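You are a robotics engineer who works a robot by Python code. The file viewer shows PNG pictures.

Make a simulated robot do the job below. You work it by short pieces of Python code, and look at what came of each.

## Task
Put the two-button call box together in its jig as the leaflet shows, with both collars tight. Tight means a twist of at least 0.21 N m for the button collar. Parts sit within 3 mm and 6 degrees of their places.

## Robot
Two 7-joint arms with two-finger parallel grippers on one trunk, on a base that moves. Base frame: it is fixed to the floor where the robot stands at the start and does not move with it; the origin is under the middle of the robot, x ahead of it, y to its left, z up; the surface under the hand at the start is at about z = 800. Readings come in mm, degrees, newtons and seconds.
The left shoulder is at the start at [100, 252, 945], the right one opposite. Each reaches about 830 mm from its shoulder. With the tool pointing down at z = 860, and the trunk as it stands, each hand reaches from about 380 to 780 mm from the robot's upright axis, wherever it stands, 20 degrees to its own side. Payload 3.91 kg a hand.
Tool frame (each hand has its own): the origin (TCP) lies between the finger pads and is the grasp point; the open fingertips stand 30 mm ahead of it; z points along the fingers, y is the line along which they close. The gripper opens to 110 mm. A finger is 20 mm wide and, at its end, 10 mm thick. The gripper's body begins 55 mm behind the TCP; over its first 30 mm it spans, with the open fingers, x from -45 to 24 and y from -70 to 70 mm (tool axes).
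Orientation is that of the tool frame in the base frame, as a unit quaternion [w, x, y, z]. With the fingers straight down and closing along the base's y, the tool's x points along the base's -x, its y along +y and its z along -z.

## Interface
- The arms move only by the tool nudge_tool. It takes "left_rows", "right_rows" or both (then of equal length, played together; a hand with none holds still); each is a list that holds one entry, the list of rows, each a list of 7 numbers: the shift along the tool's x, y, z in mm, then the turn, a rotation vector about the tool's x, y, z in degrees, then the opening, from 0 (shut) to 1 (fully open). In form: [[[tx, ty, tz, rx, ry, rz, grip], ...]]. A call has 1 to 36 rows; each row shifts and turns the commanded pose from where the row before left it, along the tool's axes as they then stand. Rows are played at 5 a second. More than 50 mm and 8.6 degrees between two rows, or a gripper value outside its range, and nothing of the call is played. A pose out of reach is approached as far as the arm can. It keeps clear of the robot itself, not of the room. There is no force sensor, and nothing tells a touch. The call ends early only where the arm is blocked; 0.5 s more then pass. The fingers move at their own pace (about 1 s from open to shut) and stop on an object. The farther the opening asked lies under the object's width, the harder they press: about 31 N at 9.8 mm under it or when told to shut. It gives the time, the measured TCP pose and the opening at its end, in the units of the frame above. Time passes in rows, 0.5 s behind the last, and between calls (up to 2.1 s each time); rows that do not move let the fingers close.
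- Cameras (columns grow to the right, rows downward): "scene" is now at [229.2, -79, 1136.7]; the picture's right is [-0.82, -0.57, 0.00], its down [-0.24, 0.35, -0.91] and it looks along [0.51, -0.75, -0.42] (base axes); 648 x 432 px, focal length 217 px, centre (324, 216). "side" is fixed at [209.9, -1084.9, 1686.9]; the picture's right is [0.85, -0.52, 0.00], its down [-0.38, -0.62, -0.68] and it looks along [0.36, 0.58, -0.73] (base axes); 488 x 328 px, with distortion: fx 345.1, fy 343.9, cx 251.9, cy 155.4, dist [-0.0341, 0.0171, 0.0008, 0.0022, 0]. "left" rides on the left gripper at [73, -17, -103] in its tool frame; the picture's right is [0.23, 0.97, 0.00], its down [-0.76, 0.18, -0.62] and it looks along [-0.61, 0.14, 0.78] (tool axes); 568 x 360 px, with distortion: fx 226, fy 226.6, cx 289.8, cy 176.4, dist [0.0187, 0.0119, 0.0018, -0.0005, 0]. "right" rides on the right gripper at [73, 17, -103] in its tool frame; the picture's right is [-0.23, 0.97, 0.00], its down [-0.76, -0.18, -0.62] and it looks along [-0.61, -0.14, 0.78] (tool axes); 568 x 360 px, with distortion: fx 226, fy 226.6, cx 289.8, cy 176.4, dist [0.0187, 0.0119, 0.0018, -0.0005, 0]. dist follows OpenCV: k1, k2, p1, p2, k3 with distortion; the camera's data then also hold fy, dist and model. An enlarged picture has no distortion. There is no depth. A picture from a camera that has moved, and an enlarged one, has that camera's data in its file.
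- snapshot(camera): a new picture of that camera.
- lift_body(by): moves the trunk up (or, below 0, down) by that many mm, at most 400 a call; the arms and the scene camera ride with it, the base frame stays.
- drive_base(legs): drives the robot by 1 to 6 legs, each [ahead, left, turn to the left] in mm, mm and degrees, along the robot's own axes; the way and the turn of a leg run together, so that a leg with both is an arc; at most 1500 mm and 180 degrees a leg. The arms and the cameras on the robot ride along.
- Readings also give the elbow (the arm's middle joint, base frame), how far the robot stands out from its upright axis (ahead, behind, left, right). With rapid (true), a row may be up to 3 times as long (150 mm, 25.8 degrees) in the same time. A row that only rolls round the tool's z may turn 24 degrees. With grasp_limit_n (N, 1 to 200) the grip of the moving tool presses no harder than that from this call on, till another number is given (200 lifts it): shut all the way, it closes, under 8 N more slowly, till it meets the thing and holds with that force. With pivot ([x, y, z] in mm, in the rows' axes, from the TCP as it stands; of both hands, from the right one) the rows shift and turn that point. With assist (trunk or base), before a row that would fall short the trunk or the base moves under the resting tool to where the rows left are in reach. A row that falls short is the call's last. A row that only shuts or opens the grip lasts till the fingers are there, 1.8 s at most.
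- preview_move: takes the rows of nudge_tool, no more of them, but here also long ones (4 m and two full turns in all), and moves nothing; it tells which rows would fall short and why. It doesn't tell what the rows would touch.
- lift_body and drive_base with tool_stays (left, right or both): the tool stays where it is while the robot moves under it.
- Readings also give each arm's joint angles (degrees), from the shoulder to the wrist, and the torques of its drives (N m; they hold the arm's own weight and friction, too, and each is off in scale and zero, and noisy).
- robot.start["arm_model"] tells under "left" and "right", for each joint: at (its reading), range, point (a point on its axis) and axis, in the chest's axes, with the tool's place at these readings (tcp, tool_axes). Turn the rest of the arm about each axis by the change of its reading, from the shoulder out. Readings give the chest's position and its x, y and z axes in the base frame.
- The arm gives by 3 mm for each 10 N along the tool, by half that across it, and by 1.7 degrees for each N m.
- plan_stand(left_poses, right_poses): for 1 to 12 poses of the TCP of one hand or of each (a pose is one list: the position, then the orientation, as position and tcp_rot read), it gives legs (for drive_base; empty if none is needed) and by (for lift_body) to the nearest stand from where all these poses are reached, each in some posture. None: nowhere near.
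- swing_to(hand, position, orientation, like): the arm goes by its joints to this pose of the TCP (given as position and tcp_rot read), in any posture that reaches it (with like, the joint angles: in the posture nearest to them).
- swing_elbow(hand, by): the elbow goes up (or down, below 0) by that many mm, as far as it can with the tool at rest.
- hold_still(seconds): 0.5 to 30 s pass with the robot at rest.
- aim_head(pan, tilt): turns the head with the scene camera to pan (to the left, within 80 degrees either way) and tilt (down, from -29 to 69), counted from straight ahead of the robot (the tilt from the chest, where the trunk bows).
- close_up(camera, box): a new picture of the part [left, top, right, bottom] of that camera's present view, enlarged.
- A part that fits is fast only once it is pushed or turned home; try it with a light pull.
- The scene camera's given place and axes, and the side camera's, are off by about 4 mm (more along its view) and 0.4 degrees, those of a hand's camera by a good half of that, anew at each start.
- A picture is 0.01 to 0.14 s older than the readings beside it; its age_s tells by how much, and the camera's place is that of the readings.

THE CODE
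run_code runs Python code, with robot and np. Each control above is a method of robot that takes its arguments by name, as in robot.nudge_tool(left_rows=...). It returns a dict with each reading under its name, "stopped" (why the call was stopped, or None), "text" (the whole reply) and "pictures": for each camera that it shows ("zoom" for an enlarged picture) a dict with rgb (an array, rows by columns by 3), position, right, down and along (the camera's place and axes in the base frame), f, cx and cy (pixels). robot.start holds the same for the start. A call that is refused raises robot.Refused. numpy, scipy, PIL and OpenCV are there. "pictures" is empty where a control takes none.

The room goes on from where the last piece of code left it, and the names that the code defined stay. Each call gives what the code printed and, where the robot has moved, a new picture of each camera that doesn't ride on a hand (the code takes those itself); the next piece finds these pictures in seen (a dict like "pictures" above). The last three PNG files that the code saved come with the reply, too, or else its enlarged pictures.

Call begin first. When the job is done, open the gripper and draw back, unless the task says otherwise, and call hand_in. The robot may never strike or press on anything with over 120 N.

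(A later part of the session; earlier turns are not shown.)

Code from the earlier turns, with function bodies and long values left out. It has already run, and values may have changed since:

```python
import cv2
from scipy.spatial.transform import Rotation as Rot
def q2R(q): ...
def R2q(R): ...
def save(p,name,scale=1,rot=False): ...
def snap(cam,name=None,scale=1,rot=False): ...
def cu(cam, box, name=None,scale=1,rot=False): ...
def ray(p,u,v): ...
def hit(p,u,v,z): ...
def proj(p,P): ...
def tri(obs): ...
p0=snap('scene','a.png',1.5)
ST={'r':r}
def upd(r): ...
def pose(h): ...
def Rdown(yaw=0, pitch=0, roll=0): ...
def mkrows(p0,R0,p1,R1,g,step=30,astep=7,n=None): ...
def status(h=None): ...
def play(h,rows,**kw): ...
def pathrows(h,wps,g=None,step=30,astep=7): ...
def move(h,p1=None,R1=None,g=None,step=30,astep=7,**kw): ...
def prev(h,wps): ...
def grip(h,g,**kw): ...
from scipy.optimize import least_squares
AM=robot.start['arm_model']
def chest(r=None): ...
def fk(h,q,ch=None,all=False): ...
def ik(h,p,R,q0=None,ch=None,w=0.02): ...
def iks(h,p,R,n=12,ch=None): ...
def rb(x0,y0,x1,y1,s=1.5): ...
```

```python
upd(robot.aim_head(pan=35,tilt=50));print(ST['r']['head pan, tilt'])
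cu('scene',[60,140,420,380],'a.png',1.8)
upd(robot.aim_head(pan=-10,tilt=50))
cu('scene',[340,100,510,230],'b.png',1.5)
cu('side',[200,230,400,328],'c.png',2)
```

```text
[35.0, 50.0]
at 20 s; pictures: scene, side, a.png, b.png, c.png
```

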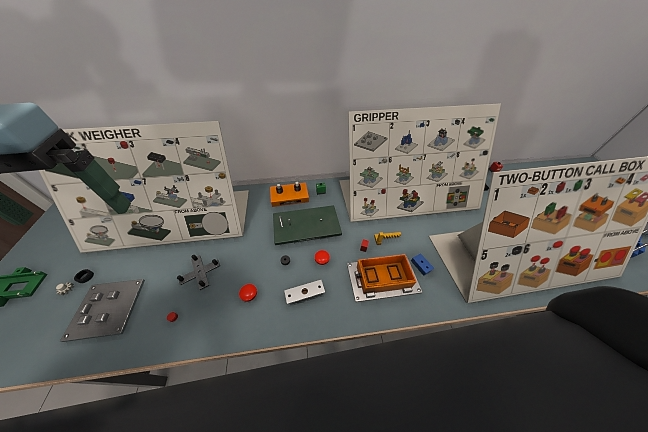

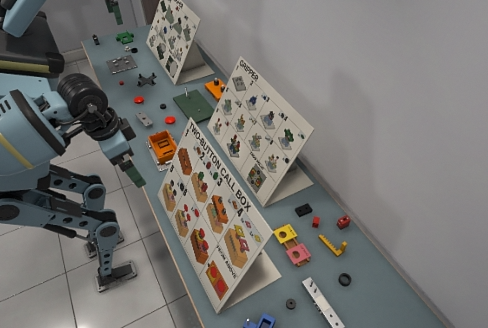

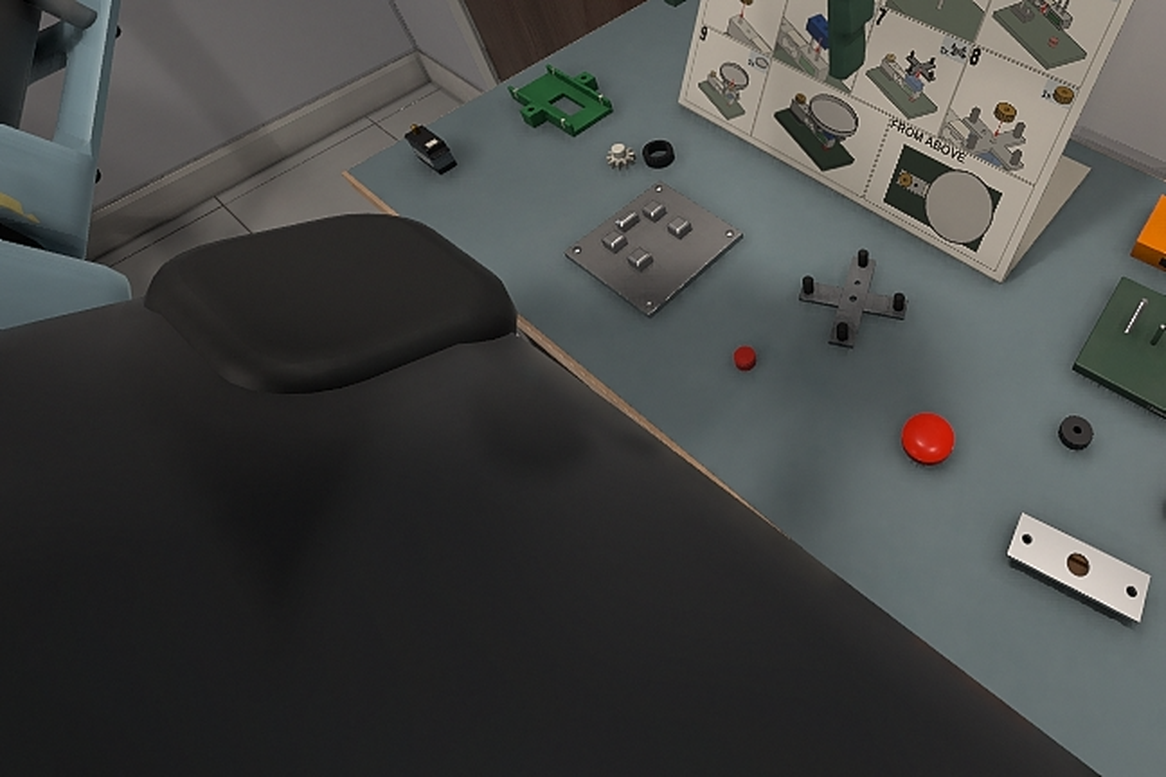

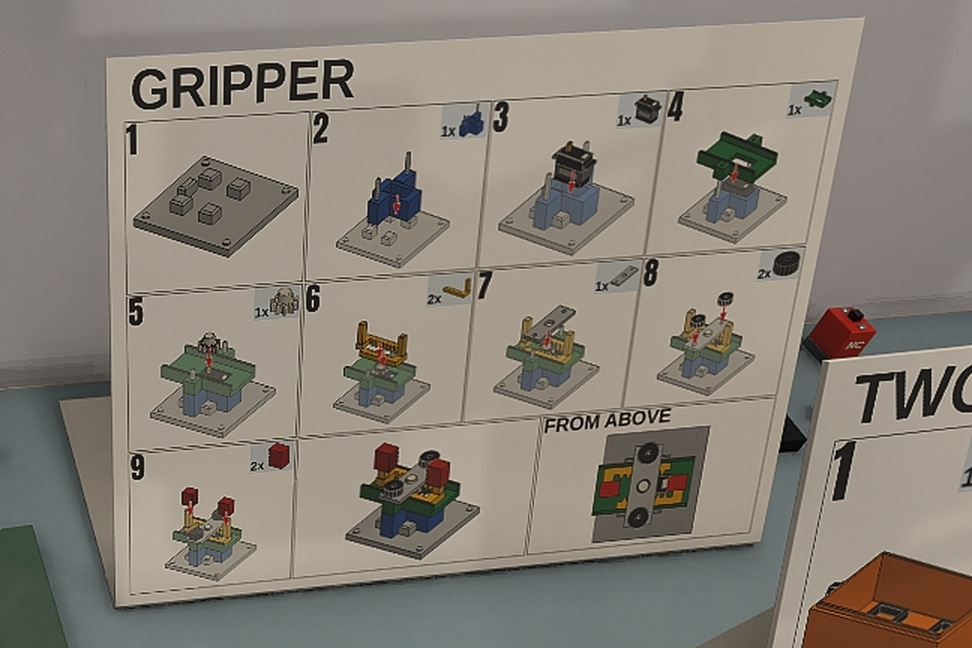

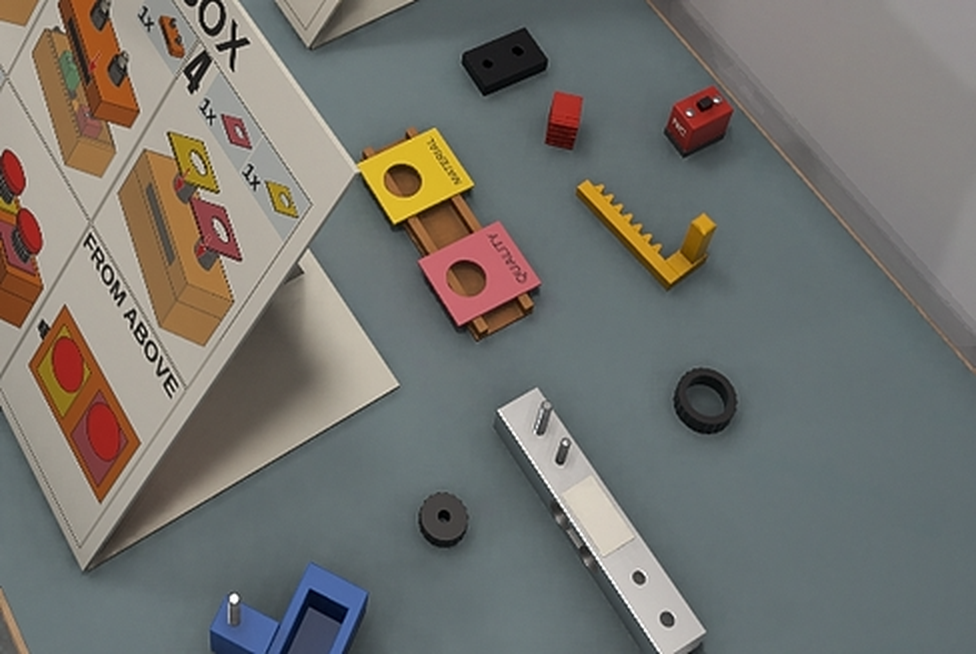

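```python
S1=seen['scene'];D1=seen['side']
G=[]
for n,a,b in [('TL',(349,112),(241,57)),('TR',(501,105),(314,129)),('BR',(478,209),(264,206)),('BL',(352,222),(207,123))]:
    X,e=tri([(S1,*a),(D1,*b)]);G.append(X);print(n,X,e)
W=[]
for n,a,b in [('TR',(218,122),(305/1.5*0+380/1.5,232/1.5)),('BR',(243,236),(369/1.5,459/1.5)),('BL',(76,252),(56/1.5,448/1.5))]:
    X,e=tri([(S1,*a),(p0,*b)]);W.append(X);print(n,X,e)
print('wall base',hit(S1,300,176,800),hit(S1,560,165,800),hit(D1,400,250,800))
print('front edge',hit(S1,300,345,800),hit(S1,30,385,800),hit(D1,200,318,800))
print('leaf base',hit(S1,431,236,802),hit(D1,281.5,277.5,802),hit(D1,313,184,802),hit(S1,340,181,802),hit(S1,248,191,802))
```

```text
TL [ 725.93 -170.52 1056.89] [1.96, 1.96]
TR [ 708.82 -587.6  1053.25] [4.66, 4.66]
BR [ 563.74 -576.75  791.26] [2.5, 2.5]
BL [ 571.51 -160.64  813.42] [7.84, 7.84]
TR [ 703.6   139.34 1066.95] [0.77, 0.77]
BR [566.26 146.71 813.35] [0.46, 0.46]
BL [609.3  602.42 787.61] [0.37, 0.37]
wall base [809.29 -34.06 800.  ] [  703.75 -1011.51   800.  ] [ 807.09 -906.38  800.  ]
front edge [280.69  20.11 800.  ] [302.32 516.7  800.  ] [ 248.24 -777.92  800.  ]
leaf base [ 483.4  -370.61  802.  ] [ 477.29 -797.9   802.  ] [ 745.24 -592.5   802.  ] [ 755.72 -169.37  802.  ] [759.42 145.88 802.  ]
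at 20 s; pictures: none, as the robot has not moved
```

```python
prev('left',[([480,130,1110],Rdown(0))])
move('left',[480,130,1110],Rdown(0))
upd(robot.aim_head(pan=15,tilt=35));print(ST['r']['head pan, tilt'])
pA=cu('scene',[170,40,470,340],'a.png',1.6)
status('left')
prev('left',[(None,Rdown(-90))])
move('left',None,Rdown(-90));status('left')
pB=cu('scene',[170,40,470,340],'b.png',1.6)
print(pA['position'])
```

```text
4 every row is in reach
[15.1, 35.0]
left pos [ 482.6  129.4 1110.4] z [ 0.  0. -1.] y [0. 1. 0.] open 110.1 
   q [138.5, 31.3, -91.4, 98.1, 110.2, -97.3, 67.9] tq [16.79, -0.52, 7.73, -4.26, 0.32, 0.05, -0.16]
   t 22.8 base [4.2, 0.7, 0.3] trunk [-404.0, 110.0] stopped None
11 every row is in reach
left pos [ 481.6  129.8 1111.5] z [-0.   -0.01 -1.  ] y [ 1. -0.  0.] open 110.1 
   q [129.6, 31.5, -81.2, 98.6, 104.5, -103.2, -20.3] tq [17.46, -0.71, 8.73, -3.33, 0.19, 0.03, -0.14]
   t 25.7 base [4.2, 0.7, 0.3] trunk [-404.0, 110.0] stopped None
[ 200.3   23.5 1328.8]
at 26 s; pictures: scene, side, a.png, b.png
```

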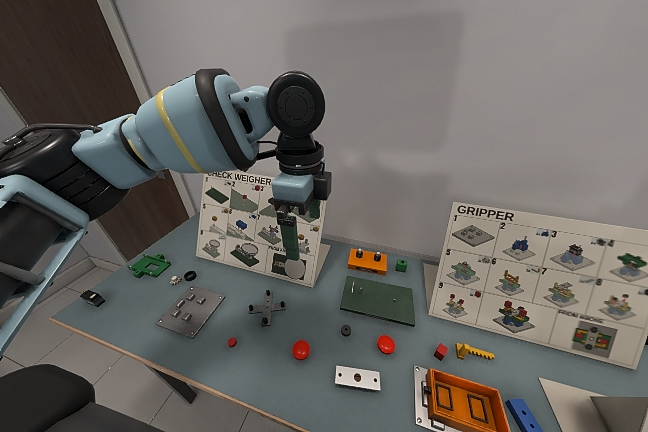

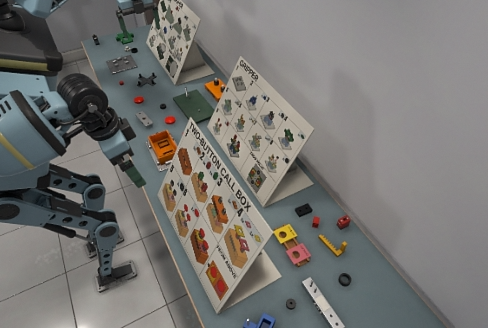

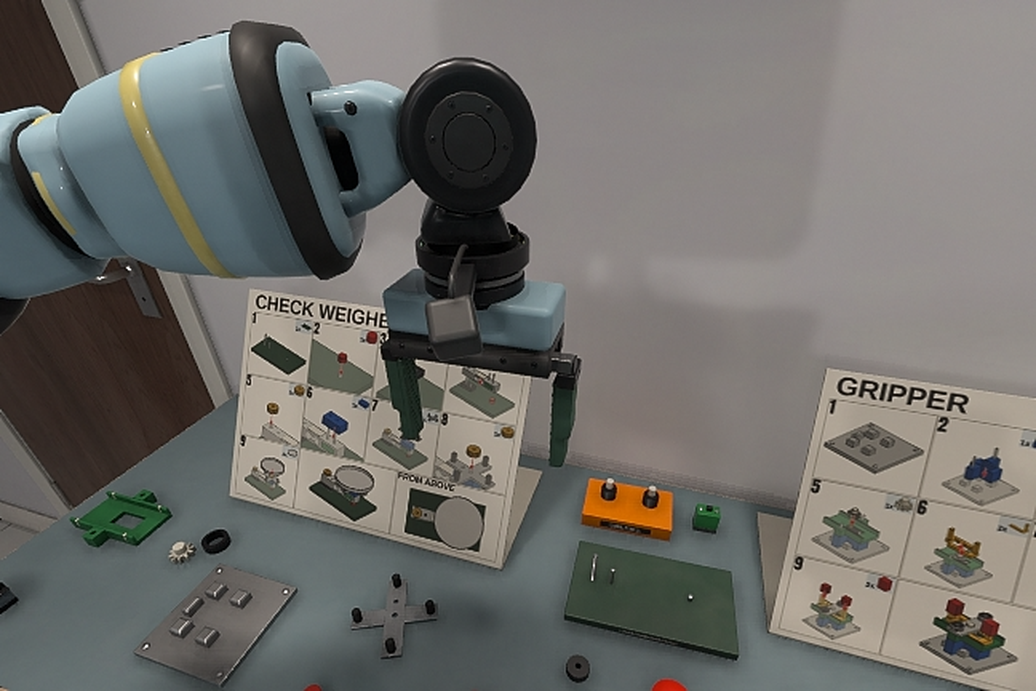

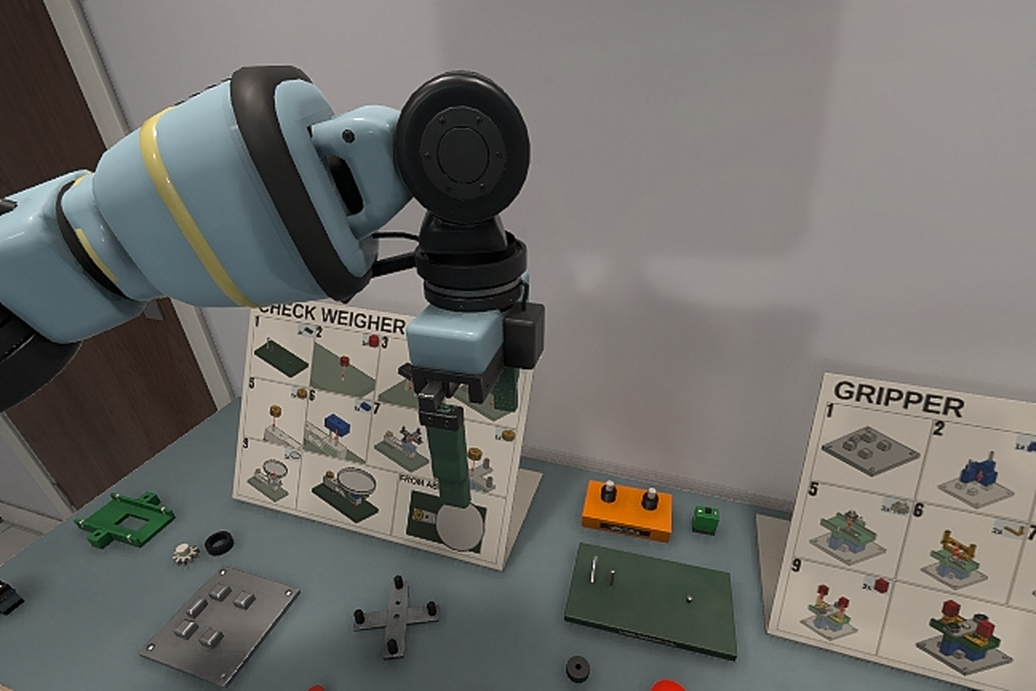

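```python
pl=snap('left','b.png',1.5)
p,R=pose('left');print(R, pl['position'])
im=cv2.resize(pB['rgb'],None,fx=1.6,fy=1.6)
for n,v in dict(tcp=[0,0,0],cam=[73,-17,-103],tipA=[0,55,30],tipB=[0,-55,30],w=[0,0,-190],mx=[-45,0,-85],px=[24,0,-55]).items():
    u=proj(pB,p+R@np.array(v))*1.6
    cv2.circle(im,(int(u[0]),int(u[1])),4,(255,0,0),-1);cv2.putText(im,n,(int(u[0])+5,int(u[1])),0,0.5,(255,255,0),1)
save(im,'a.png')
```

```text
[[ 0.    1.   -0.  ]
 [ 1.   -0.   -0.01]
 [-0.01  0.   -1.  ]] [ 464.3  203.5 1211.5]
at 26 s; pictures: b.png, a.png
```

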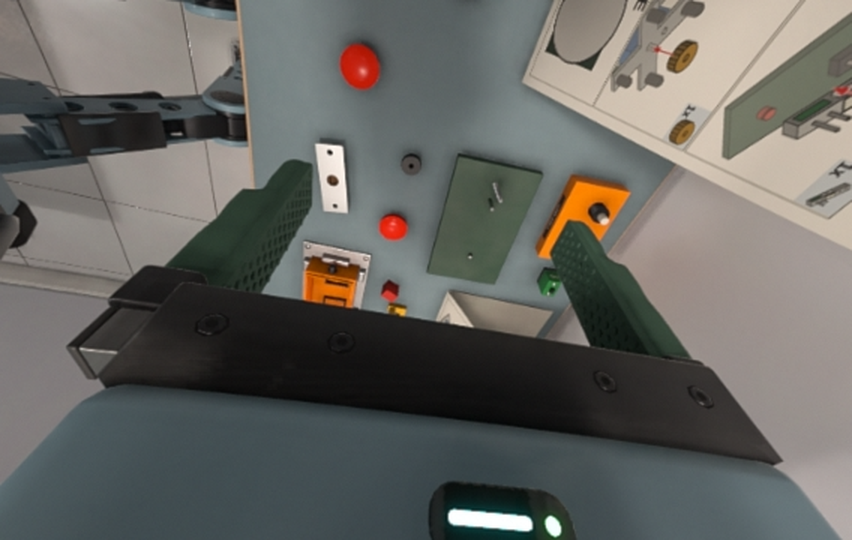

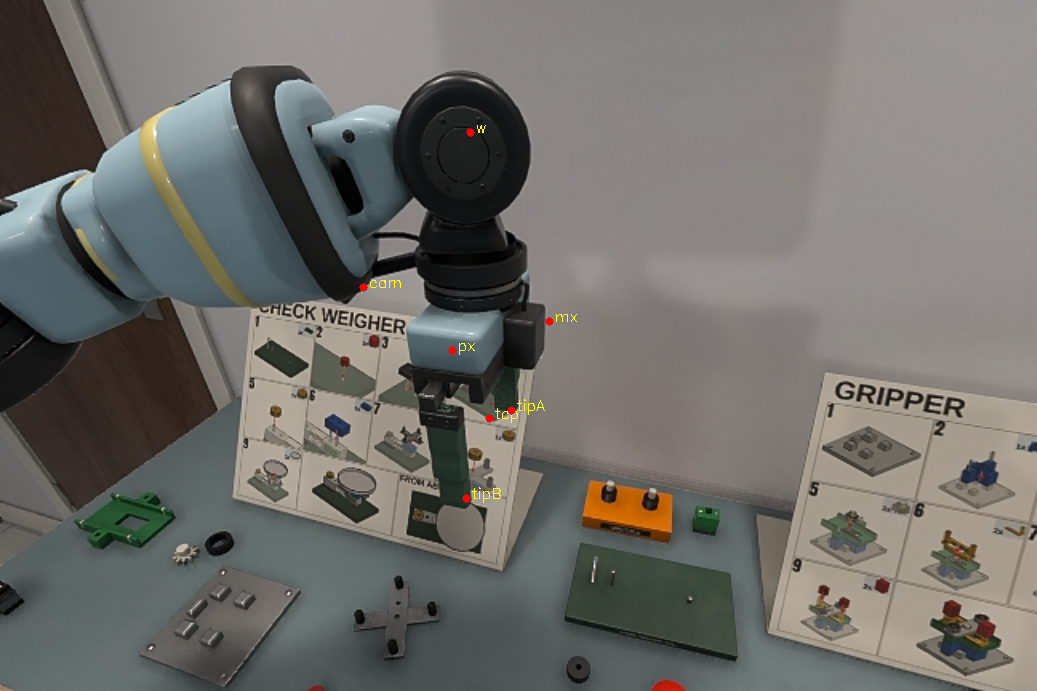

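```python
def quadpts(a,b,c,d,s=12):
    a,b,c,d=[np.array(x,float) for x in (a,b,c,d)]
    n=int(np.linalg.norm(b-a)/s)+2;m=int(np.linalg.norm(d-a)/s)+2
    return np.array([(1-v)*((1-u)*a+u*b)+v*((1-u)*d+u*c) for u in np.linspace(0,1,n) for v in np.linspace(0,1,m)])
from scipy.spatial import cKDTree
def leaf(x0,x1,y0,y1,dx=0):
    return np.vstack([quadpts((x0,y0,803),(x0+dx,y1,803),(x1+dx,y1,1063),(x1,y0,1063)),
       quadpts((x0+180,y0-25,803),(x0+180+dx,y1+25,803),(x1-20+dx,y1+25,1020),(x1-20,y0-25,1020))])
OBS={'call':leaf(298,446,-372,-792,-5),'grip':leaf(572,720,-163,-587,-8),'weigh':leaf(570,715,567,143,0),
     'wall':quadpts((805,-1400,800),(805,800,800),(805,800,1500),(805,-1400,1500),15)}
TREE={k:cKDTree(v) for k,v in OBS.items()}
def spheres(h,q,ch=None):
    p,R,pts=fk(h,q,ch,True);S=[]
    for a,b,r,n in [(pts[1],pts[3],68,'upper'),(pts[3],pts[5]+(pts[3]-pts[5])*0.25,60,'fore')]:
        for t in np.linspace(0,1,10): S.append((a+(b-a)*t,r,n))
    S.append((pts[5],52,'wrist'));S.append((pts[6],42,'wrist'))
    sy=17 if h=='right' else -17
    for v,r,n in [([0,y,-85],32,'body') for y in (-38,0,38)]+[([0,y,-58],15,'rail') for y in (-58,58)]+[([-30,0,-85],22,'body'),([76,sy,-108],24,'cam'),([45,sy,-120],15,'cam')]+[([0,y,z],13,'finger') for y in (-40,0,40) for z in (-30,0,20)]:
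        S.append((p+R@np.array(v,float),r,n))
    return S
def clear(h,q=None,ch=None):
    q=q if q is not None else ST['r'][h+'_joint angles']
    S=spheres(h,q,ch);P=np.array([s[0] for s in S]);rr=np.array([s[1] for s in S]);out=[]
    for k,t in TREE.items():
        d=t.query(P)[0]-rr;i=d.argmin();out.append((int(d[i]),k,S[i][2]))
    return sorted(out)[:2]
def chest_at(bx,by,hd=0):
    cp,cR=chest();b=ST['r']['robot x, y, heading']
    Rz=Rot.from_euler('z',hd,degrees=True).as_matrix()
    return Rz@(cp-np.array([b[0],b[1],0]))+np.array([bx,by,0]),Rz@cR
prev('left',[([380,380,1170],Rdown(0,15))])
move('left',[380,380,1170],Rdown(0,15))
print(clear('left'),clear('right'))
r=upd(robot.drive_base(legs=[[0,150,0]]));status();print(r['stands out'],r['chest position'],r['chest axes'])
upd(robot.aim_head(pan=-40,tilt=50));
```

```text
11 every row is in reach
[(317, 'weigh', 'finger'), (397, 'wall', 'body')] [(178, 'call', 'finger'), (412, 'grip', 'finger')]
left pos [ 378.8  532.8 1169.5] z [ 0.26  0.   -0.97] y [-0.01  1.    0.  ] open 110.1 
   q [137.0, 78.0, -73.0, 122.8, 104.3, -108.9, 47.8] tq [9.22, -4.69, 6.29, -3.71, 0.08, 0.23, -0.07]
right pos [ 241.5 -346.9 1120. ] z [ 0.18  0.   -0.98] y [-0.  1. -0.] open 110.0 
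   q [89.1, 127.1, -44.0, 129.7, 115.8, -87.8, 10.5] tq [-0.9, 5.1, 5.95, -3.31, -0.03, 0.15, -0.06]
   t 30.7 base [-4.8, 152.4, 0.2] trunk [-413.0, 101.0] stopped None
[407.0, 286.0, 643.0, 600.0] [41.8, 151.9, 1158.5] [[0.9029, -0.0004, -0.4299], [0.0, 1.0, -0.001], [0.4299, 0.0009, 0.9029]]
at 32 s; pictures: scene, side
```

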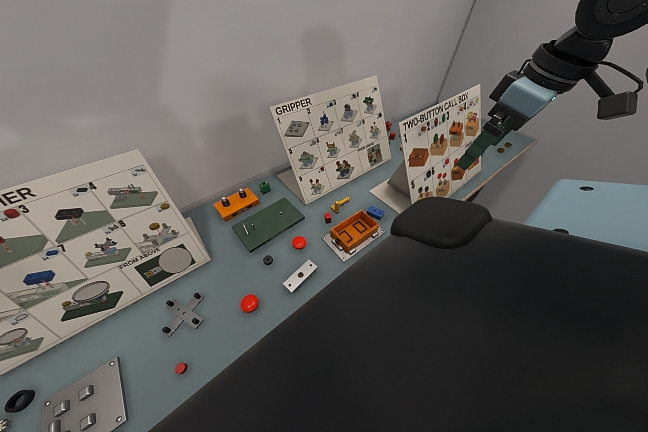

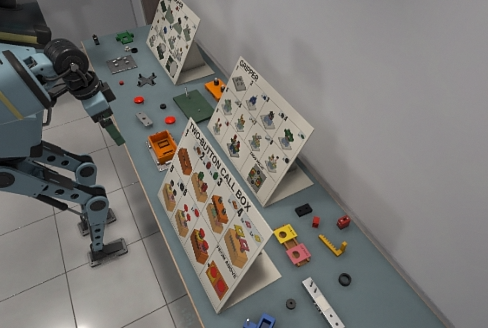

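```python
def ikn(h,p,R,q0,ch=None):
    rg=np.array(AM[h]['range']);q0=np.clip(np.array(q0,float),rg[:,0]+.1,rg[:,1]-.1)
    def f(q):
        pp,RR=fk(h,q,ch)
        return np.r_[pp-p,np.degrees(Rot.from_matrix(R.T@RR).as_rotvec())*3,0.05*(q-q0)]
    s=least_squares(f,q0,bounds=(rg[:,0],rg[:,1]));return s.x,np.linalg.norm(f(s.x)[:6])
def sim(h,wps,ch=None,q=None):
    p,R=pose(h) if q is None else fk(h,q,ch)
    q=np.array(ST['r'][h+'_joint angles']) if q is None else q;worst=(1e9,);emax=0
    for w in wps:
        p1=np.array(w[0],float) if w[0] is not None else p;R1=w[1] if w[1] is not None else R
        rv=Rot.from_matrix(R.T@R1).as_rotvec();n=max(1,int(max(np.linalg.norm(p1-p)/40,np.degrees(np.linalg.norm(rv))/15))+1)
        for t in np.arange(1,n+1)/n:
            q,e=ikn(h,p+(p1-p)*t,R@Rot.from_rotvec(rv*t).as_matrix(),q,ch);emax=max(emax,e)
            worst=min(worst,clear(h,q,ch)[0])
        p,R=p1,R1
    return worst,round(emax,1),q.round(0)
def go(h,p1=None,R1=None,minc=25,quiet=False,**kw):
    w,e,q=sim(h,[(p1,R1)])
    rows=pathrows(h,[(p1,R1)],step=50,astep=8.5)
    t=robot.preview_move(**{h+'_rows':[rows[:36]]})['text']
    if w[0]<minc or 'every row is in reach' not in t:
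        raise Exception(f'not moved: {w} {e} {q} {t}')
    r=move(h,p1,R1,**kw)
    if r['stopped']: status(h);raise Exception('stopped')
    if not quiet: print('at',pose(h)[0],'clear',clear(h)[0],'q',r[h+'_joint angles'])
    return r
go('right',[330,-200,1080],Rdown(0))
go('right',[400,-180,950],Rdown(0))
upd(robot.aim_head(pan=-25,tilt=45));
pr=snap('right','a.png',1.5)
```

```text
at [ 330.4 -200.2 1078.3] clear (152, 'call', 'finger') q [24.3, 115.6, 16.6, 132.9, 117.9, -83.1, 45.6]
at [ 400.4 -179.3  949.1] clear (120, 'call', 'rail') q [-9.4, 126.4, 21.4, 125.4, 105.2, -57.9, 49.1]
at 37 s; pictures: scene, side, a.png
```

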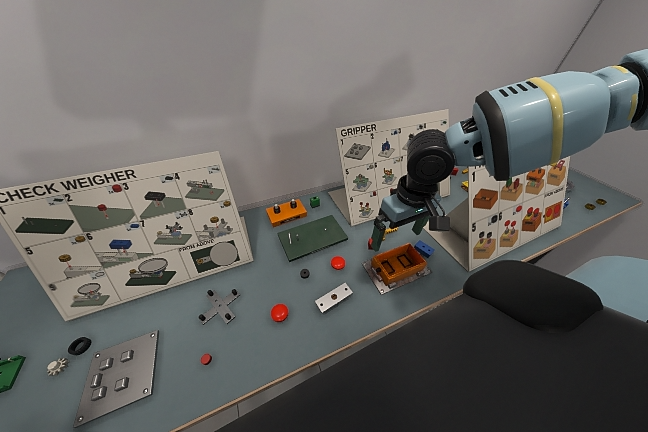

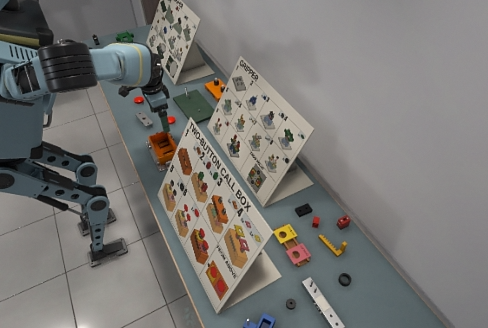

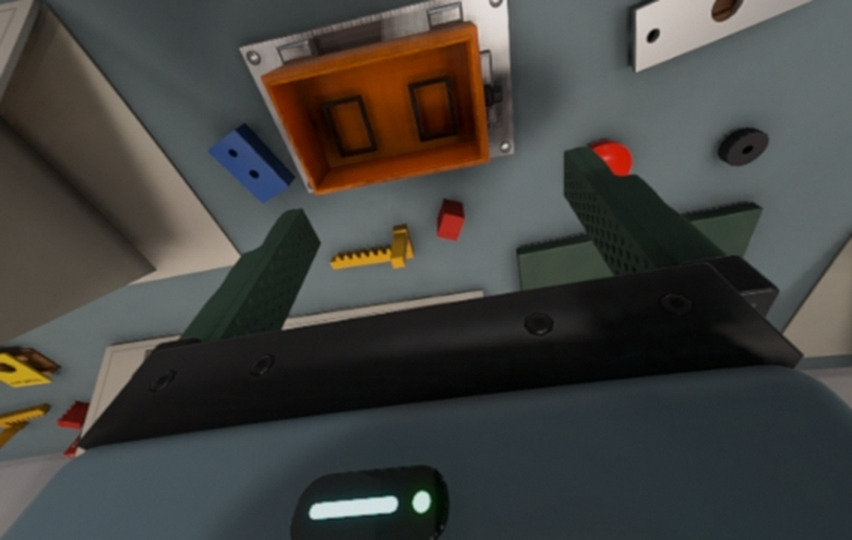

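```python
CAL={'right':np.zeros(6),'left':np.zeros(6),'scene':np.zeros(6),'side':np.zeros(6)}
def cor(p,cam=None,c=None):
    cam=cam or p['cam']; c=CAL[cam] if c is None else c
    raw=p.get('raw') or {k:np.array(p[k],float) for k in('position','right','down','along')}
    M=np.stack([raw['right'],raw['down'],raw['along']],1)
    U,_,Vt=np.linalg.svd(M);M=U@Vt
    M2=M@Rot.from_rotvec(np.radians(c[3:6])).as_matrix()
    q=dict(p);q['raw']=raw;q['cam']=cam;q['position']=raw['position']+M@c[:3];q['right'],q['down'],q['along']=M2.T
    return q
SZ={'right':(568,360),'left':(568,360),'scene':(648,432),'side':(488,328)}
def shot(cam): return cor(snap(cam),cam)
def zoom(cam,pts,full=None,mar=4):
    full=full or shot(cam);uv=np.atleast_2d(proj(full,pts));W,H=SZ[cam]
    lo=uv.min(0)-mar;hi=uv.max(0)+mar;c=(lo+hi)/2
    w=max(hi[0]-lo[0],(hi[1]-lo[1])*W/H,W/6);w=min(w,W);h=w*H/W
    c=np.clip(c,[w/2,h/2],[W-w/2,H-h/2])
    p=cor(cu(cam,[c[0]-w/2,c[1]-h/2,c[0]+w/2,c[1]+h/2]),cam);p['tool']=pose(cam) if cam in('left','right') else None
    return p
def warp(p,X,sx,sy=None,res=0.1,U=(1,0,0),L=(0,1,0)):
    sy=sy or sx;H=int(round(sx/res));W=int(round(sy/res))
    jj,ii=np.meshgrid(np.arange(W),np.arange(H))
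    P=np.array(X,float)+((H-1)/2-ii)[...,None]*res*np.array(U,float)+((W-1)/2-jj)[...,None]*res*np.array(L,float)
    if p.get('dist') is None:
        Q=P-p['position'];zz=Q@p['along'];uv=np.stack([p['f']*(Q@p['right'])/zz+p['cx'],p.get('fy',p['f'])*(Q@p['down'])/zz+p['cy']],-1).astype(np.float32)
    else: uv=proj(p,P.reshape(-1,3)).reshape(H,W,2).astype(np.float32)
    return cv2.remap(p['rgb'],uv[...,0]-PXO,uv[...,1]-PXO,cv2.INTER_CUBIC)
PXO=0.5
def grid(im,X,res,step=10,gain=1.0):
    im=np.clip(255*(im/255.)**(1/gain),0,255).astype(np.uint8).copy();H,W=im.shape[:2];ov=im.copy()
    for x in np.arange(np.ceil((X[0]-H*res/2)/step)*step,X[0]+H*res/2,step):
        i=int(round((H-1)/2-(x-X[0])/res));cv2.line(ov,(0,i),(W,i),(0,255,255),1);cv2.putText(im,f'{x:.0f}',(1,i-2),0,0.4,(255,255,255),1);cv2.putText(ov,f'{x:.0f}',(1,i-2),0,0.4,(255,255,255),1)
    for y in np.arange(np.ceil((X[1]-W*res/2)/step)*step,X[1]+W*res/2,step):
        j=int(round((W-1)/2-(y-X[1])/res));cv2.line(ov,(j,0),(j,H),(0,255,255),1);cv2.putText(im,f'{y:.0f}',(j+2,11),0,0.4,(255,255,255),1);cv2.putText(ov,f'{y:.0f}',(j+2,11),0,0.4,(255,255,255),1)
    return cv2.addWeighted(im,0.75,ov,0.25,0)
def box_pts(X,sx,sy): return np.array(X,float)+np.array([[a*sx/2,b*sy/2,0] for a in(-1,1) for b in(-1,1)])
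def ortho(cam,X,sx,sy=None,res=0.1,name=None,step=10,gain=1.0):
    sy=sy or sx;p=zoom(cam,box_pts(X,sx,sy));im=warp(p,X,sx,sy,res)
    if name: save(grid(im,X,res,step,gain),name)
    return p
go('right',[430,-170,950],Rdown(0))
V0=shot('right')
ortho('right',[410,-140,820],180,320,0.3,'a.png',20,1.3)
ortho('scene',[410,-140,820],180,320,0.3,'b.png',20,1.3);
```

```text
at [ 429.4 -169.8  950.7] clear (129, 'call', 'rail') q [-14.4, 130.8, 25.5, 119.5, 108.6, -57.4, 46.8]
at 38 s; pictures: scene, side, a.png, b.png
```

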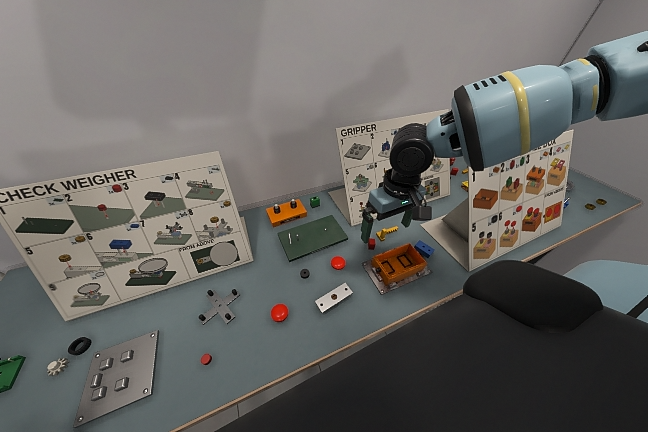

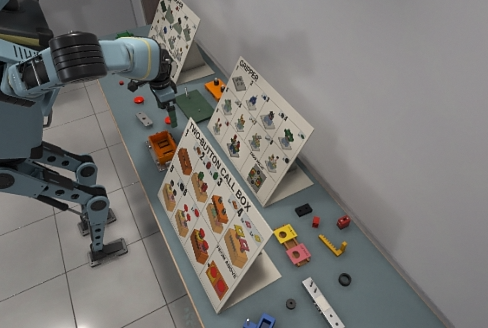

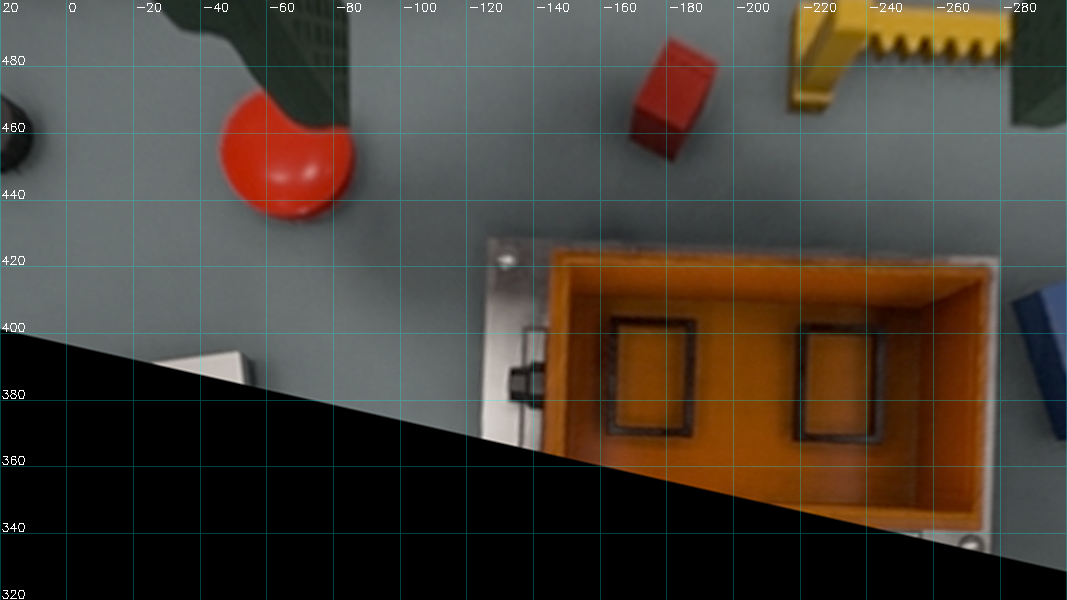

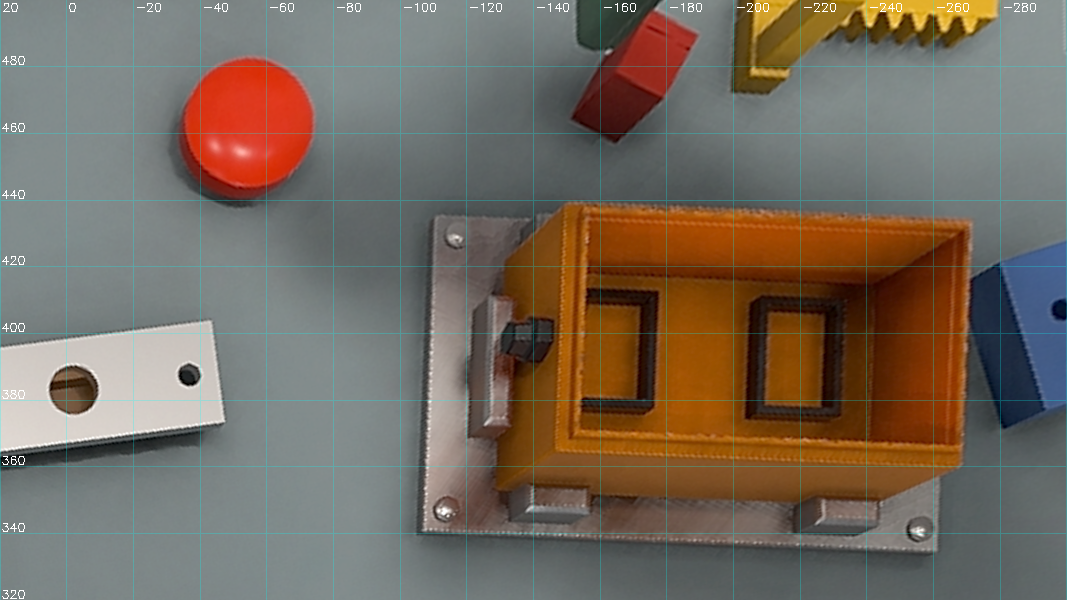

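```python
FE={'seatG':([388,-175,813],44),'seatR':([386,-232,813],44),'sFL':([425.5,-131,807],14),'sNR':([335,-275,807],14),'sNL':([342,-128,807],14),'blue':([396,-300,815],44),'bar':([386,-50,812],16),'nut':([458,20,810],26)}
VIEWS=[]
def grab(cam='right',FE=FE):
    full=shot(cam);v={'full':full,'pose':pose(cam) if cam!='scene' else None,'z':{}}
    W,H=SZ[cam]
    for k,(X,s) in FE.items():
        uv=proj(full,X)
        if (np.array(X)-full['position'])@full['along']>50 and 10<uv[0]<W-10 and 8<uv[1]<(H-10 if cam=='scene' else 230):
            v['z'][k]=zoom(cam,box_pts(X,s+14,s+14),full)
    return v
for p,R in [([395,-190,930],Rdown(0)),([388,-200,930],Rdown(45)),([388,-200,930],Rdown(90)),([388,-170,1000],Rdown(90,10)),([380,-170,1000],Rdown(0,15)),([388,-190,930],Rdown(-45)),([388,-190,930],Rdown(-90)),([388,-190,930],Rdown(-135)),([388,-190,930],Rdown(-179)),([388,-170,1000],Rdown(-179,10)),([388,-170,1000],Rdown(-90,10)),([380,-190,900],Rdown(0))]:
    try:
        go('right',p,R)
    except Exception as e: print(e);continue
    upd(robot.hold_still(seconds=0.5))
    VIEWS.append(grab())
def sheet(VIEWS,FE,name,cam='right',px=110):
    rows=[]
    for k,(X,s) in FE.items():
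        rows.append(np.hstack([warp(cor(v['z'][k]),X,s+6,s+6,(s+6)/px) if k in v['z'] else np.zeros((px,px,3),np.uint8) for v in VIEWS]))
    save((255*(np.vstack(rows)/255.)**0.75).astype(np.uint8),name)
sheet(VIEWS,FE,'a.png')
```

```text
at [ 394.3 -191.1  931.3] clear (108, 'call', 'rail') q [-10.5, 124.9, 18.8, 125.8, 101.6, -56.2, 49.3]
at [ 389.4 -200.3  928.9] clear (114, 'call', 'body') q [-10.1, 120.4, 19.8, 126.8, 98.7, -59.6, 4.2]
at [ 389.3 -199.2  930.9] clear (86, 'call', 'cam') q [-11.5, 119.0, 22.1, 126.5, 98.7, -61.9, -41.1]
at [ 386.1 -169.9  999.8] clear (112, 'call', 'cam') q [-2.9, 114.7, 27.2, 126.6, 112.4, -67.0, -46.1]
at [ 379.7 -169.7 1001.2] clear (144, 'call', 'rail') q [7.9, 119.2, 16.8, 139.0, 92.3, -59.0, 61.2]
at [ 389.7 -187.7  930.8] clear (131, 'call', 'body') q [-9.5, 125.4, 17.4, 127.1, 101.4, -55.2, 94.9]
at [ 387.  -192.6  926.6] clear (130, 'call', 'body') q [-7.7, 128.3, 13.5, 127.2, 103.0, -51.5, 139.3]
at [ 388.4 -190.6  931.9] clear (122, 'call', 'body') q [-3.7, 146.2, 1.1, 127.3, 119.7, -34.1, 172.9]
not moved: (82, 'call', 'body') 43.7 [ -2. 147. -10. 124. 156. -26. 172.] right hand would fall short: row 1, 2, 3, 4, 5, 6 (row 1: joint 2, 7 at its end (1 is at the shoulder); short by 2.0 mm and 8.0 degrees; another posture of the arm reaches the last pose; with assist the robot looks for a place from which the rows are in reach)
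not moved: (98, 'call', 'body') 57.1 [  4. 147.  -4. 118. 158. -50. 172.] right hand would fall short: row 1, 2, 3, 4, 5, 6 (row 1: joint 2, 7 at its end (1 is at the shoulder); short by 12.0 mm and 8.0 degrees; another posture of the arm reaches the last pose; with assist the robot looks for a place from which the rows are in reach)
at [ 388.1 -168.9  999. ] clear (177, 'call', 'body') q [-2.3, 135.4, 23.0, 129.3, 108.3, -65.0, 145.7]
at [ 379.5 -188.5  899.8] clear (110, 'call', 'rail') q [-15.2, 121.8, 19.9, 128.5, 93.9, -55.6, 54.2]
at 61 s; pictures: scene, side, a.png
```

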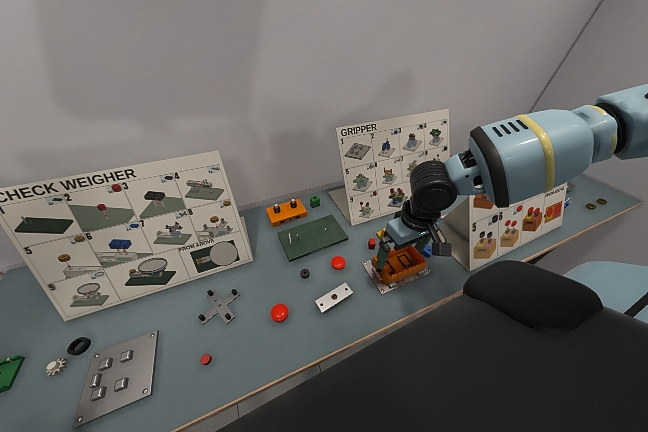

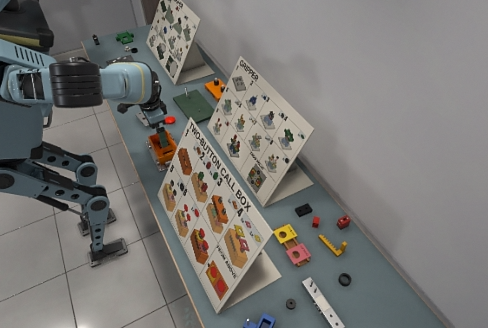

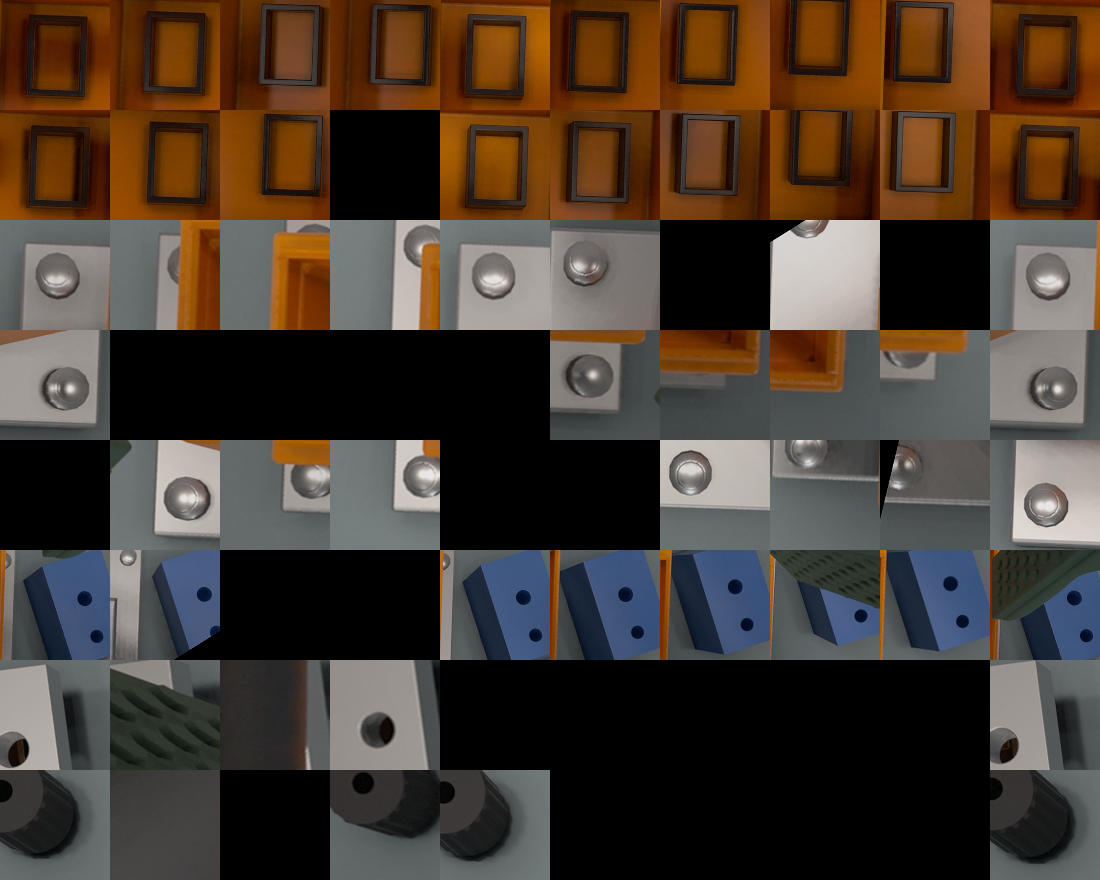

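```python
def w2P(X,sx,sy,res,j,i,U=(1,0,0),L=(0,1,0)):
    H=int(round(sx/res));W=int(round(sy/res))
    return np.array(X,float)+((H-1)/2-i)*res*np.array(U,float)+((W-1)/2-j)*res*np.array(L,float)
OB=[]
def seatfind(p,X,s=60,res=0.1):
    im=warp(p,X,s,s,res).astype(float);im=cv2.GaussianBlur(im,(0,0),1.5)
    m=(((im[...,0]-im[...,2])<0.45*np.median(im[...,0]-im[...,2]))&(im.sum(2)>5)).astype(np.uint8)
    m=cv2.morphologyEx(m,cv2.MORPH_OPEN,np.ones((7,7)))
    best=None
    for c in cv2.findContours(m,cv2.RETR_EXTERNAL,cv2.CHAIN_APPROX_NONE)[0]:
        (cx,cy),(w,h),a=cv2.minAreaRect(c);w,h=sorted([w*res,h*res])
        if 25<w<31 and 35<h<41: best=(w2P(X,s,s,res,cx,cy),w,h,(a+45)%90-45)
    return best
for i,v in enumerate(VIEWS):
    for k in ['seatG','seatR']:
        if k in v['z']:
            p=cor(v['z'][k]);b=seatfind(p,FE[k][0])
            print(i,k,b)
            if b: OB.append((i,k,p,proj(p,b[0]),1.0))
    if 'blue' in v['z']:
        p=cor(v['z']['blue']);X=FE['blue'][0];im=cv2.GaussianBlur(warp(p,X,60,60,0.1).astype(float),(0,0),1.5)
        bl=np.median(im[...,2][(im[...,2]>im[...,0]*1.5)&(im[...,2]>40)])
        m=((im[...,2]<0.72*bl)).astype(np.uint8);fs=[]
        for c in cv2.findContours(m,cv2.RETR_LIST,cv2.CHAIN_APPROX_NONE)[0]:
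            if len(c)>60:
                (cx,cy),(a,b),_=cv2.fitEllipse(c)
                if 52<a<72 and 52<b<72 and cv2.contourArea(c)>0.93*np.pi*a*b/4: fs.append(w2P(X,60,60,0.1,cx,cy))
        print('  blue',fs)
        for P in fs: OB.append((i,'b1' if P[0]>393 else 'b2',p,proj(p,P),1.0))
# screw heads, picked on the sheet
for k,row,lst in [('sFL',2,[(0,58,276),(4,493,275),(5,585,263),(9,1048,276)]),('sNR',3,[(0,66,388),(5,590,376),(9,1054,388)]),('sNL',4,[(1,187,498),(6,690,472),(9,1046,504),(3,423,476)]),('bar',6,[(0,11,749),(3,378,729),(9,1000,745)])]:
    X,s=FE[k]
    for i,u,w in lst:
        p=cor(VIEWS[i]['z'][k]);P=w2P(X,s+6,s+6,(s+6)/110,u-110*i,w-110*row);OB.append((i,k,p,proj(p,P),0.7))
def solvecal(OB,cam='right',prior=True):
    names=sorted(set(o[1] for o in OB));X0=np.array([tri([(cor(o[2]),*o[3]) for o in OB if o[1]==n])[0] for n in names])
    def f(x):
        out=[]
        for i,k,p,uv,w in OB:
            q=cor(p,c=x[:6]);X=x[6:].reshape(-1,3)[names.index(k)];D=X-q['position'];zz=D@q['along']
            e=np.array([D@q['right']/zz*q['f']+q['cx'],D@q['down']/zz*q['f']+q['cy']])-uv
            out+=list(e*zz/q['f']*w)
        return np.r_[out,x[:3]*0.05,x[3:6]*0.4]
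    s=least_squares(f,np.r_[CAL[cam],X0.ravel()],loss='soft_l1',f_scale=0.5)
    e=f(s.x)[:-6].reshape(-1,2);cov=np.linalg.inv(s.jac.T@s.jac)*e.var()
    print('cal',s.x[:6],'sd',np.sqrt(np.diag(cov))[:6],'rms',e.std())
    for n,X in zip(names,s.x[6:].reshape(-1,3)): print(n,X)
    for i in sorted(set(o[0] for o in OB)): print(i,[(o[1],*ee.round(1).tolist()) for o,ee in zip(OB,e) if o[0]==i])
    return s.x[:6]
c=solvecal(OB)
```

```text
0 seatG (array([ 387.64, -174.58,  813.  ]), 29.706716918945315, 36.59586181640625, 2.4895529747009277)
0 seatR (array([ 385.23, -234.9 ,  813.  ]), 29.338238525390626, 36.51115417480469, 2.2457425594329834)
  blue [array([ 381.7 , -319.03,  815.  ]), array([ 398.86, -313.5 ,  815.  ])]
1 seatG (array([ 389.08, -179.32,  813.  ]), 27.72597351074219, 36.885763549804686, 2.436648368835449)
1 seatR (array([ 386.75, -238.55,  813.  ]), 28.655981445312502, 37.165594482421874, 1.7662705183029175)
  blue [array([ 400.8 , -317.87,  815.  ])]
2 seatG (array([ 392.46, -182.26,  813.  ]), 29.067309570312503, 36.83256530761719, 2.166914701461792)
2 seatR (array([ 390.36, -239.88,  813.  ]), 27.072729492187502, 36.95577392578125, 2.132368564605713)
3 seatG (array([ 392.72, -181.63,  813.  ]), 27.542578125000002, 36.55412902832031, 1.8778774738311768)
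4 seatG (array([ 387.03, -173.86,  813.  ]), 29.53582763671875, 38.49348449707031, 1.5911402702331543)
4 seatR (array([ 384.72, -232.67,  813.  ]), 28.24141845703125, 38.28746643066406, 2.1816413402557373)
  blue [array([ 382.27, -318.47,  815.  ]), array([ 399.4, -312.9,  815. ])]
5 seatG (array([ 389.53, -170.47,  813.  ]), 30.072555541992188, 37.00755004882813, 1.9414864778518677)
5 seatR (array([ 387.2 , -229.04,  813.  ]), 28.771289062500003, 36.652426147460936, 1.9012365341186523)
  blue [array([ 383.57, -314.79,  815.  ]), array([ 400.73, -309.36,  815.  ])]
6 seatG (array([ 392.69, -171.49,  813.  ]), 26.953067016601565, 36.89377136230469, 2.337306022644043)
6 seatR (array([ 390.74, -227.8 ,  813.  ]), 30.173245239257813, 36.56303100585938, 1.9091525077819824)
  blue [array([ 387.09, -314.58,  815.  ]), array([ 404.26, -309.16,  815.  ])]
7 seatG (array([ 397. , -172.3,  813. ]), 26.989419555664064, 36.6656982421875, 2.150942802429199)
7 seatR (array([ 394.79, -230.14,  813.  ]), 28.506011962890625, 36.56375732421875, 2.2408652305603027)
  blue [array([ 391.02, -316.37,  815.  ])]
8 seatG (array([ 393.92, -167.71,  813.  ]), 30.572015380859376, 36.704812622070314, 1.9525090456008911)
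8 seatR (array([ 391.82, -226.32,  813.  ]), 28.991748046875003, 36.519500732421875, 2.0825655460357666)
  blue [array([ 388.51, -312.55,  815.  ]), array([ 405.65, -307.08,  815.  ])]
9 seatG (array([ 386.39, -174.67,  813.  ]), 29.840301513671875, 39.530374145507814, 2.3137223720550537)
9 seatR None
  blue [array([ 381.99, -318.85,  815.  ]), array([ 399.13, -313.31,  815.  ])]
cal [ 4.26  1.67 -0.44 -0.89 -0.97  0.32] sd [0.96 0.82 1.37 0.19 0.29 0.19] rms 0.4044540907548556
b1 [ 402.65 -315.22  816.8 ]
b2 [ 385.29 -320.71  816.48]
bar [385.62 -41.88 814.14]
sFL [ 432.59 -131.48  806.02]
sNL [ 345.98 -127.26  806.15]
sNR [ 337.99 -278.48  805.44]
seatG [ 393.48 -175.    810.83]
seatR [ 390.19 -234.75  811.65]
0 [('seatG', -0.4, -0.2), ('seatR', 1.2, -0.5), ('b2', 0.1, 0.3), ('b1', 0.1, 0.3), ('sFL', 0.2, 0.2), ('sNR', -0.0, 0.1), ('bar', 0.2, 0.1)]
1 [('seatG', 0.2, -0.6), ('seatR', 0.7, -0.0), ('b1', -0.0, 0.1), ('sNL', -0.2, -0.1)]
2 [('seatG', 0.0, 0.6), ('seatR', 0.0, 0.1)]
3 [('seatG', 0.0, 0.3), ('sNL', 0.1, 0.1), ('bar', 0.1, -0.1)]
4 [('seatG', -0.4, -0.3), ('seatR', -0.2, -0.0), ('b2', -0.2, -0.1), ('b1', -0.1, -0.1), ('sFL', -0.1, -0.4)]
5 [('seatG', -0.4, 0.2), ('seatR', -0.4, 0.0), ('b2', -0.0, -0.1), ('b1', -0.1, -0.1), ('sFL', -0.0, 0.1), ('sNR', -0.0, -0.1)]
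6 [('seatG', 0.3, -2.4), ('seatR', 0.4, 0.1), ('b2', 0.1, -0.6), ('b1', 0.1, -0.4), ('sNL', -0.2, -0.2)]
7 [('seatG', -0.5, -1.2), ('seatR', 0.2, -0.3), ('b2', 0.0, 0.4)]
8 [('seatG', 0.4, 0.5), ('seatR', 0.2, 0.5), ('b2', -0.0, 0.2), ('b1', -0.1, 0.4)]
9 [('seatG', -0.3, 0.8), ('b2', 0.0, -0.0), ('b1', 0.0, -0.0), ('sFL', -0.0, 0.1), ('sNR', -0.0, 0.1), ('sNL', -0.2, 0.2), ('bar', -0.1, -0.0)]
at 61 s; pictures: none, as the robot has not moved
```

```python
CAL['right']=c
go('right',[440,-60,960],Rdown(0))
FV=[]
def tool2w(v,h='right',ps=None):
    p,R=ps or pose(h);return p+np.array(v,float)@R.T
tiles=[]
for g in [1.0,0.5,0.15]:
    grip('right',g);upd(robot.hold_still(seconds=0.5));o=ST['r']['right_opening'];print(o)
    row=[]
    for s in (-1,1):
        pz=zoom('right',tool2w([[x,s*(o/2+y),z] for x in(-10,10) for y in (0,10) for z in (15,30)]))
        FV.append((o,s,pz));im=cv2.resize((255*(pz['rgb']/255.)**0.7).astype(np.uint8),None,fx=1,fy=1).copy()
        for x in(-10,10):
            for y in (0,10):
                u=proj(pz,tool2w([x,s*(o/2+y),30]));cv2.circle(im,(int(u[0]),int(u[1])),2,(255,0,0),-1)
        row.append(im)
    tiles.append(np.hstack(row))
save(np.vstack(tiles),'a.png');print(tiles[0].shape)
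```

```text
at [440.3 -60.4 960.9] clear (182, 'grip', 'finger') q [-29.5, 138.9, 49.5, 118.7, 105.9, -64.8, 65.1]
110.0
55.2
16.1
(357, 1136, 3)
at 66 s; pictures: scene, side, a.png
```

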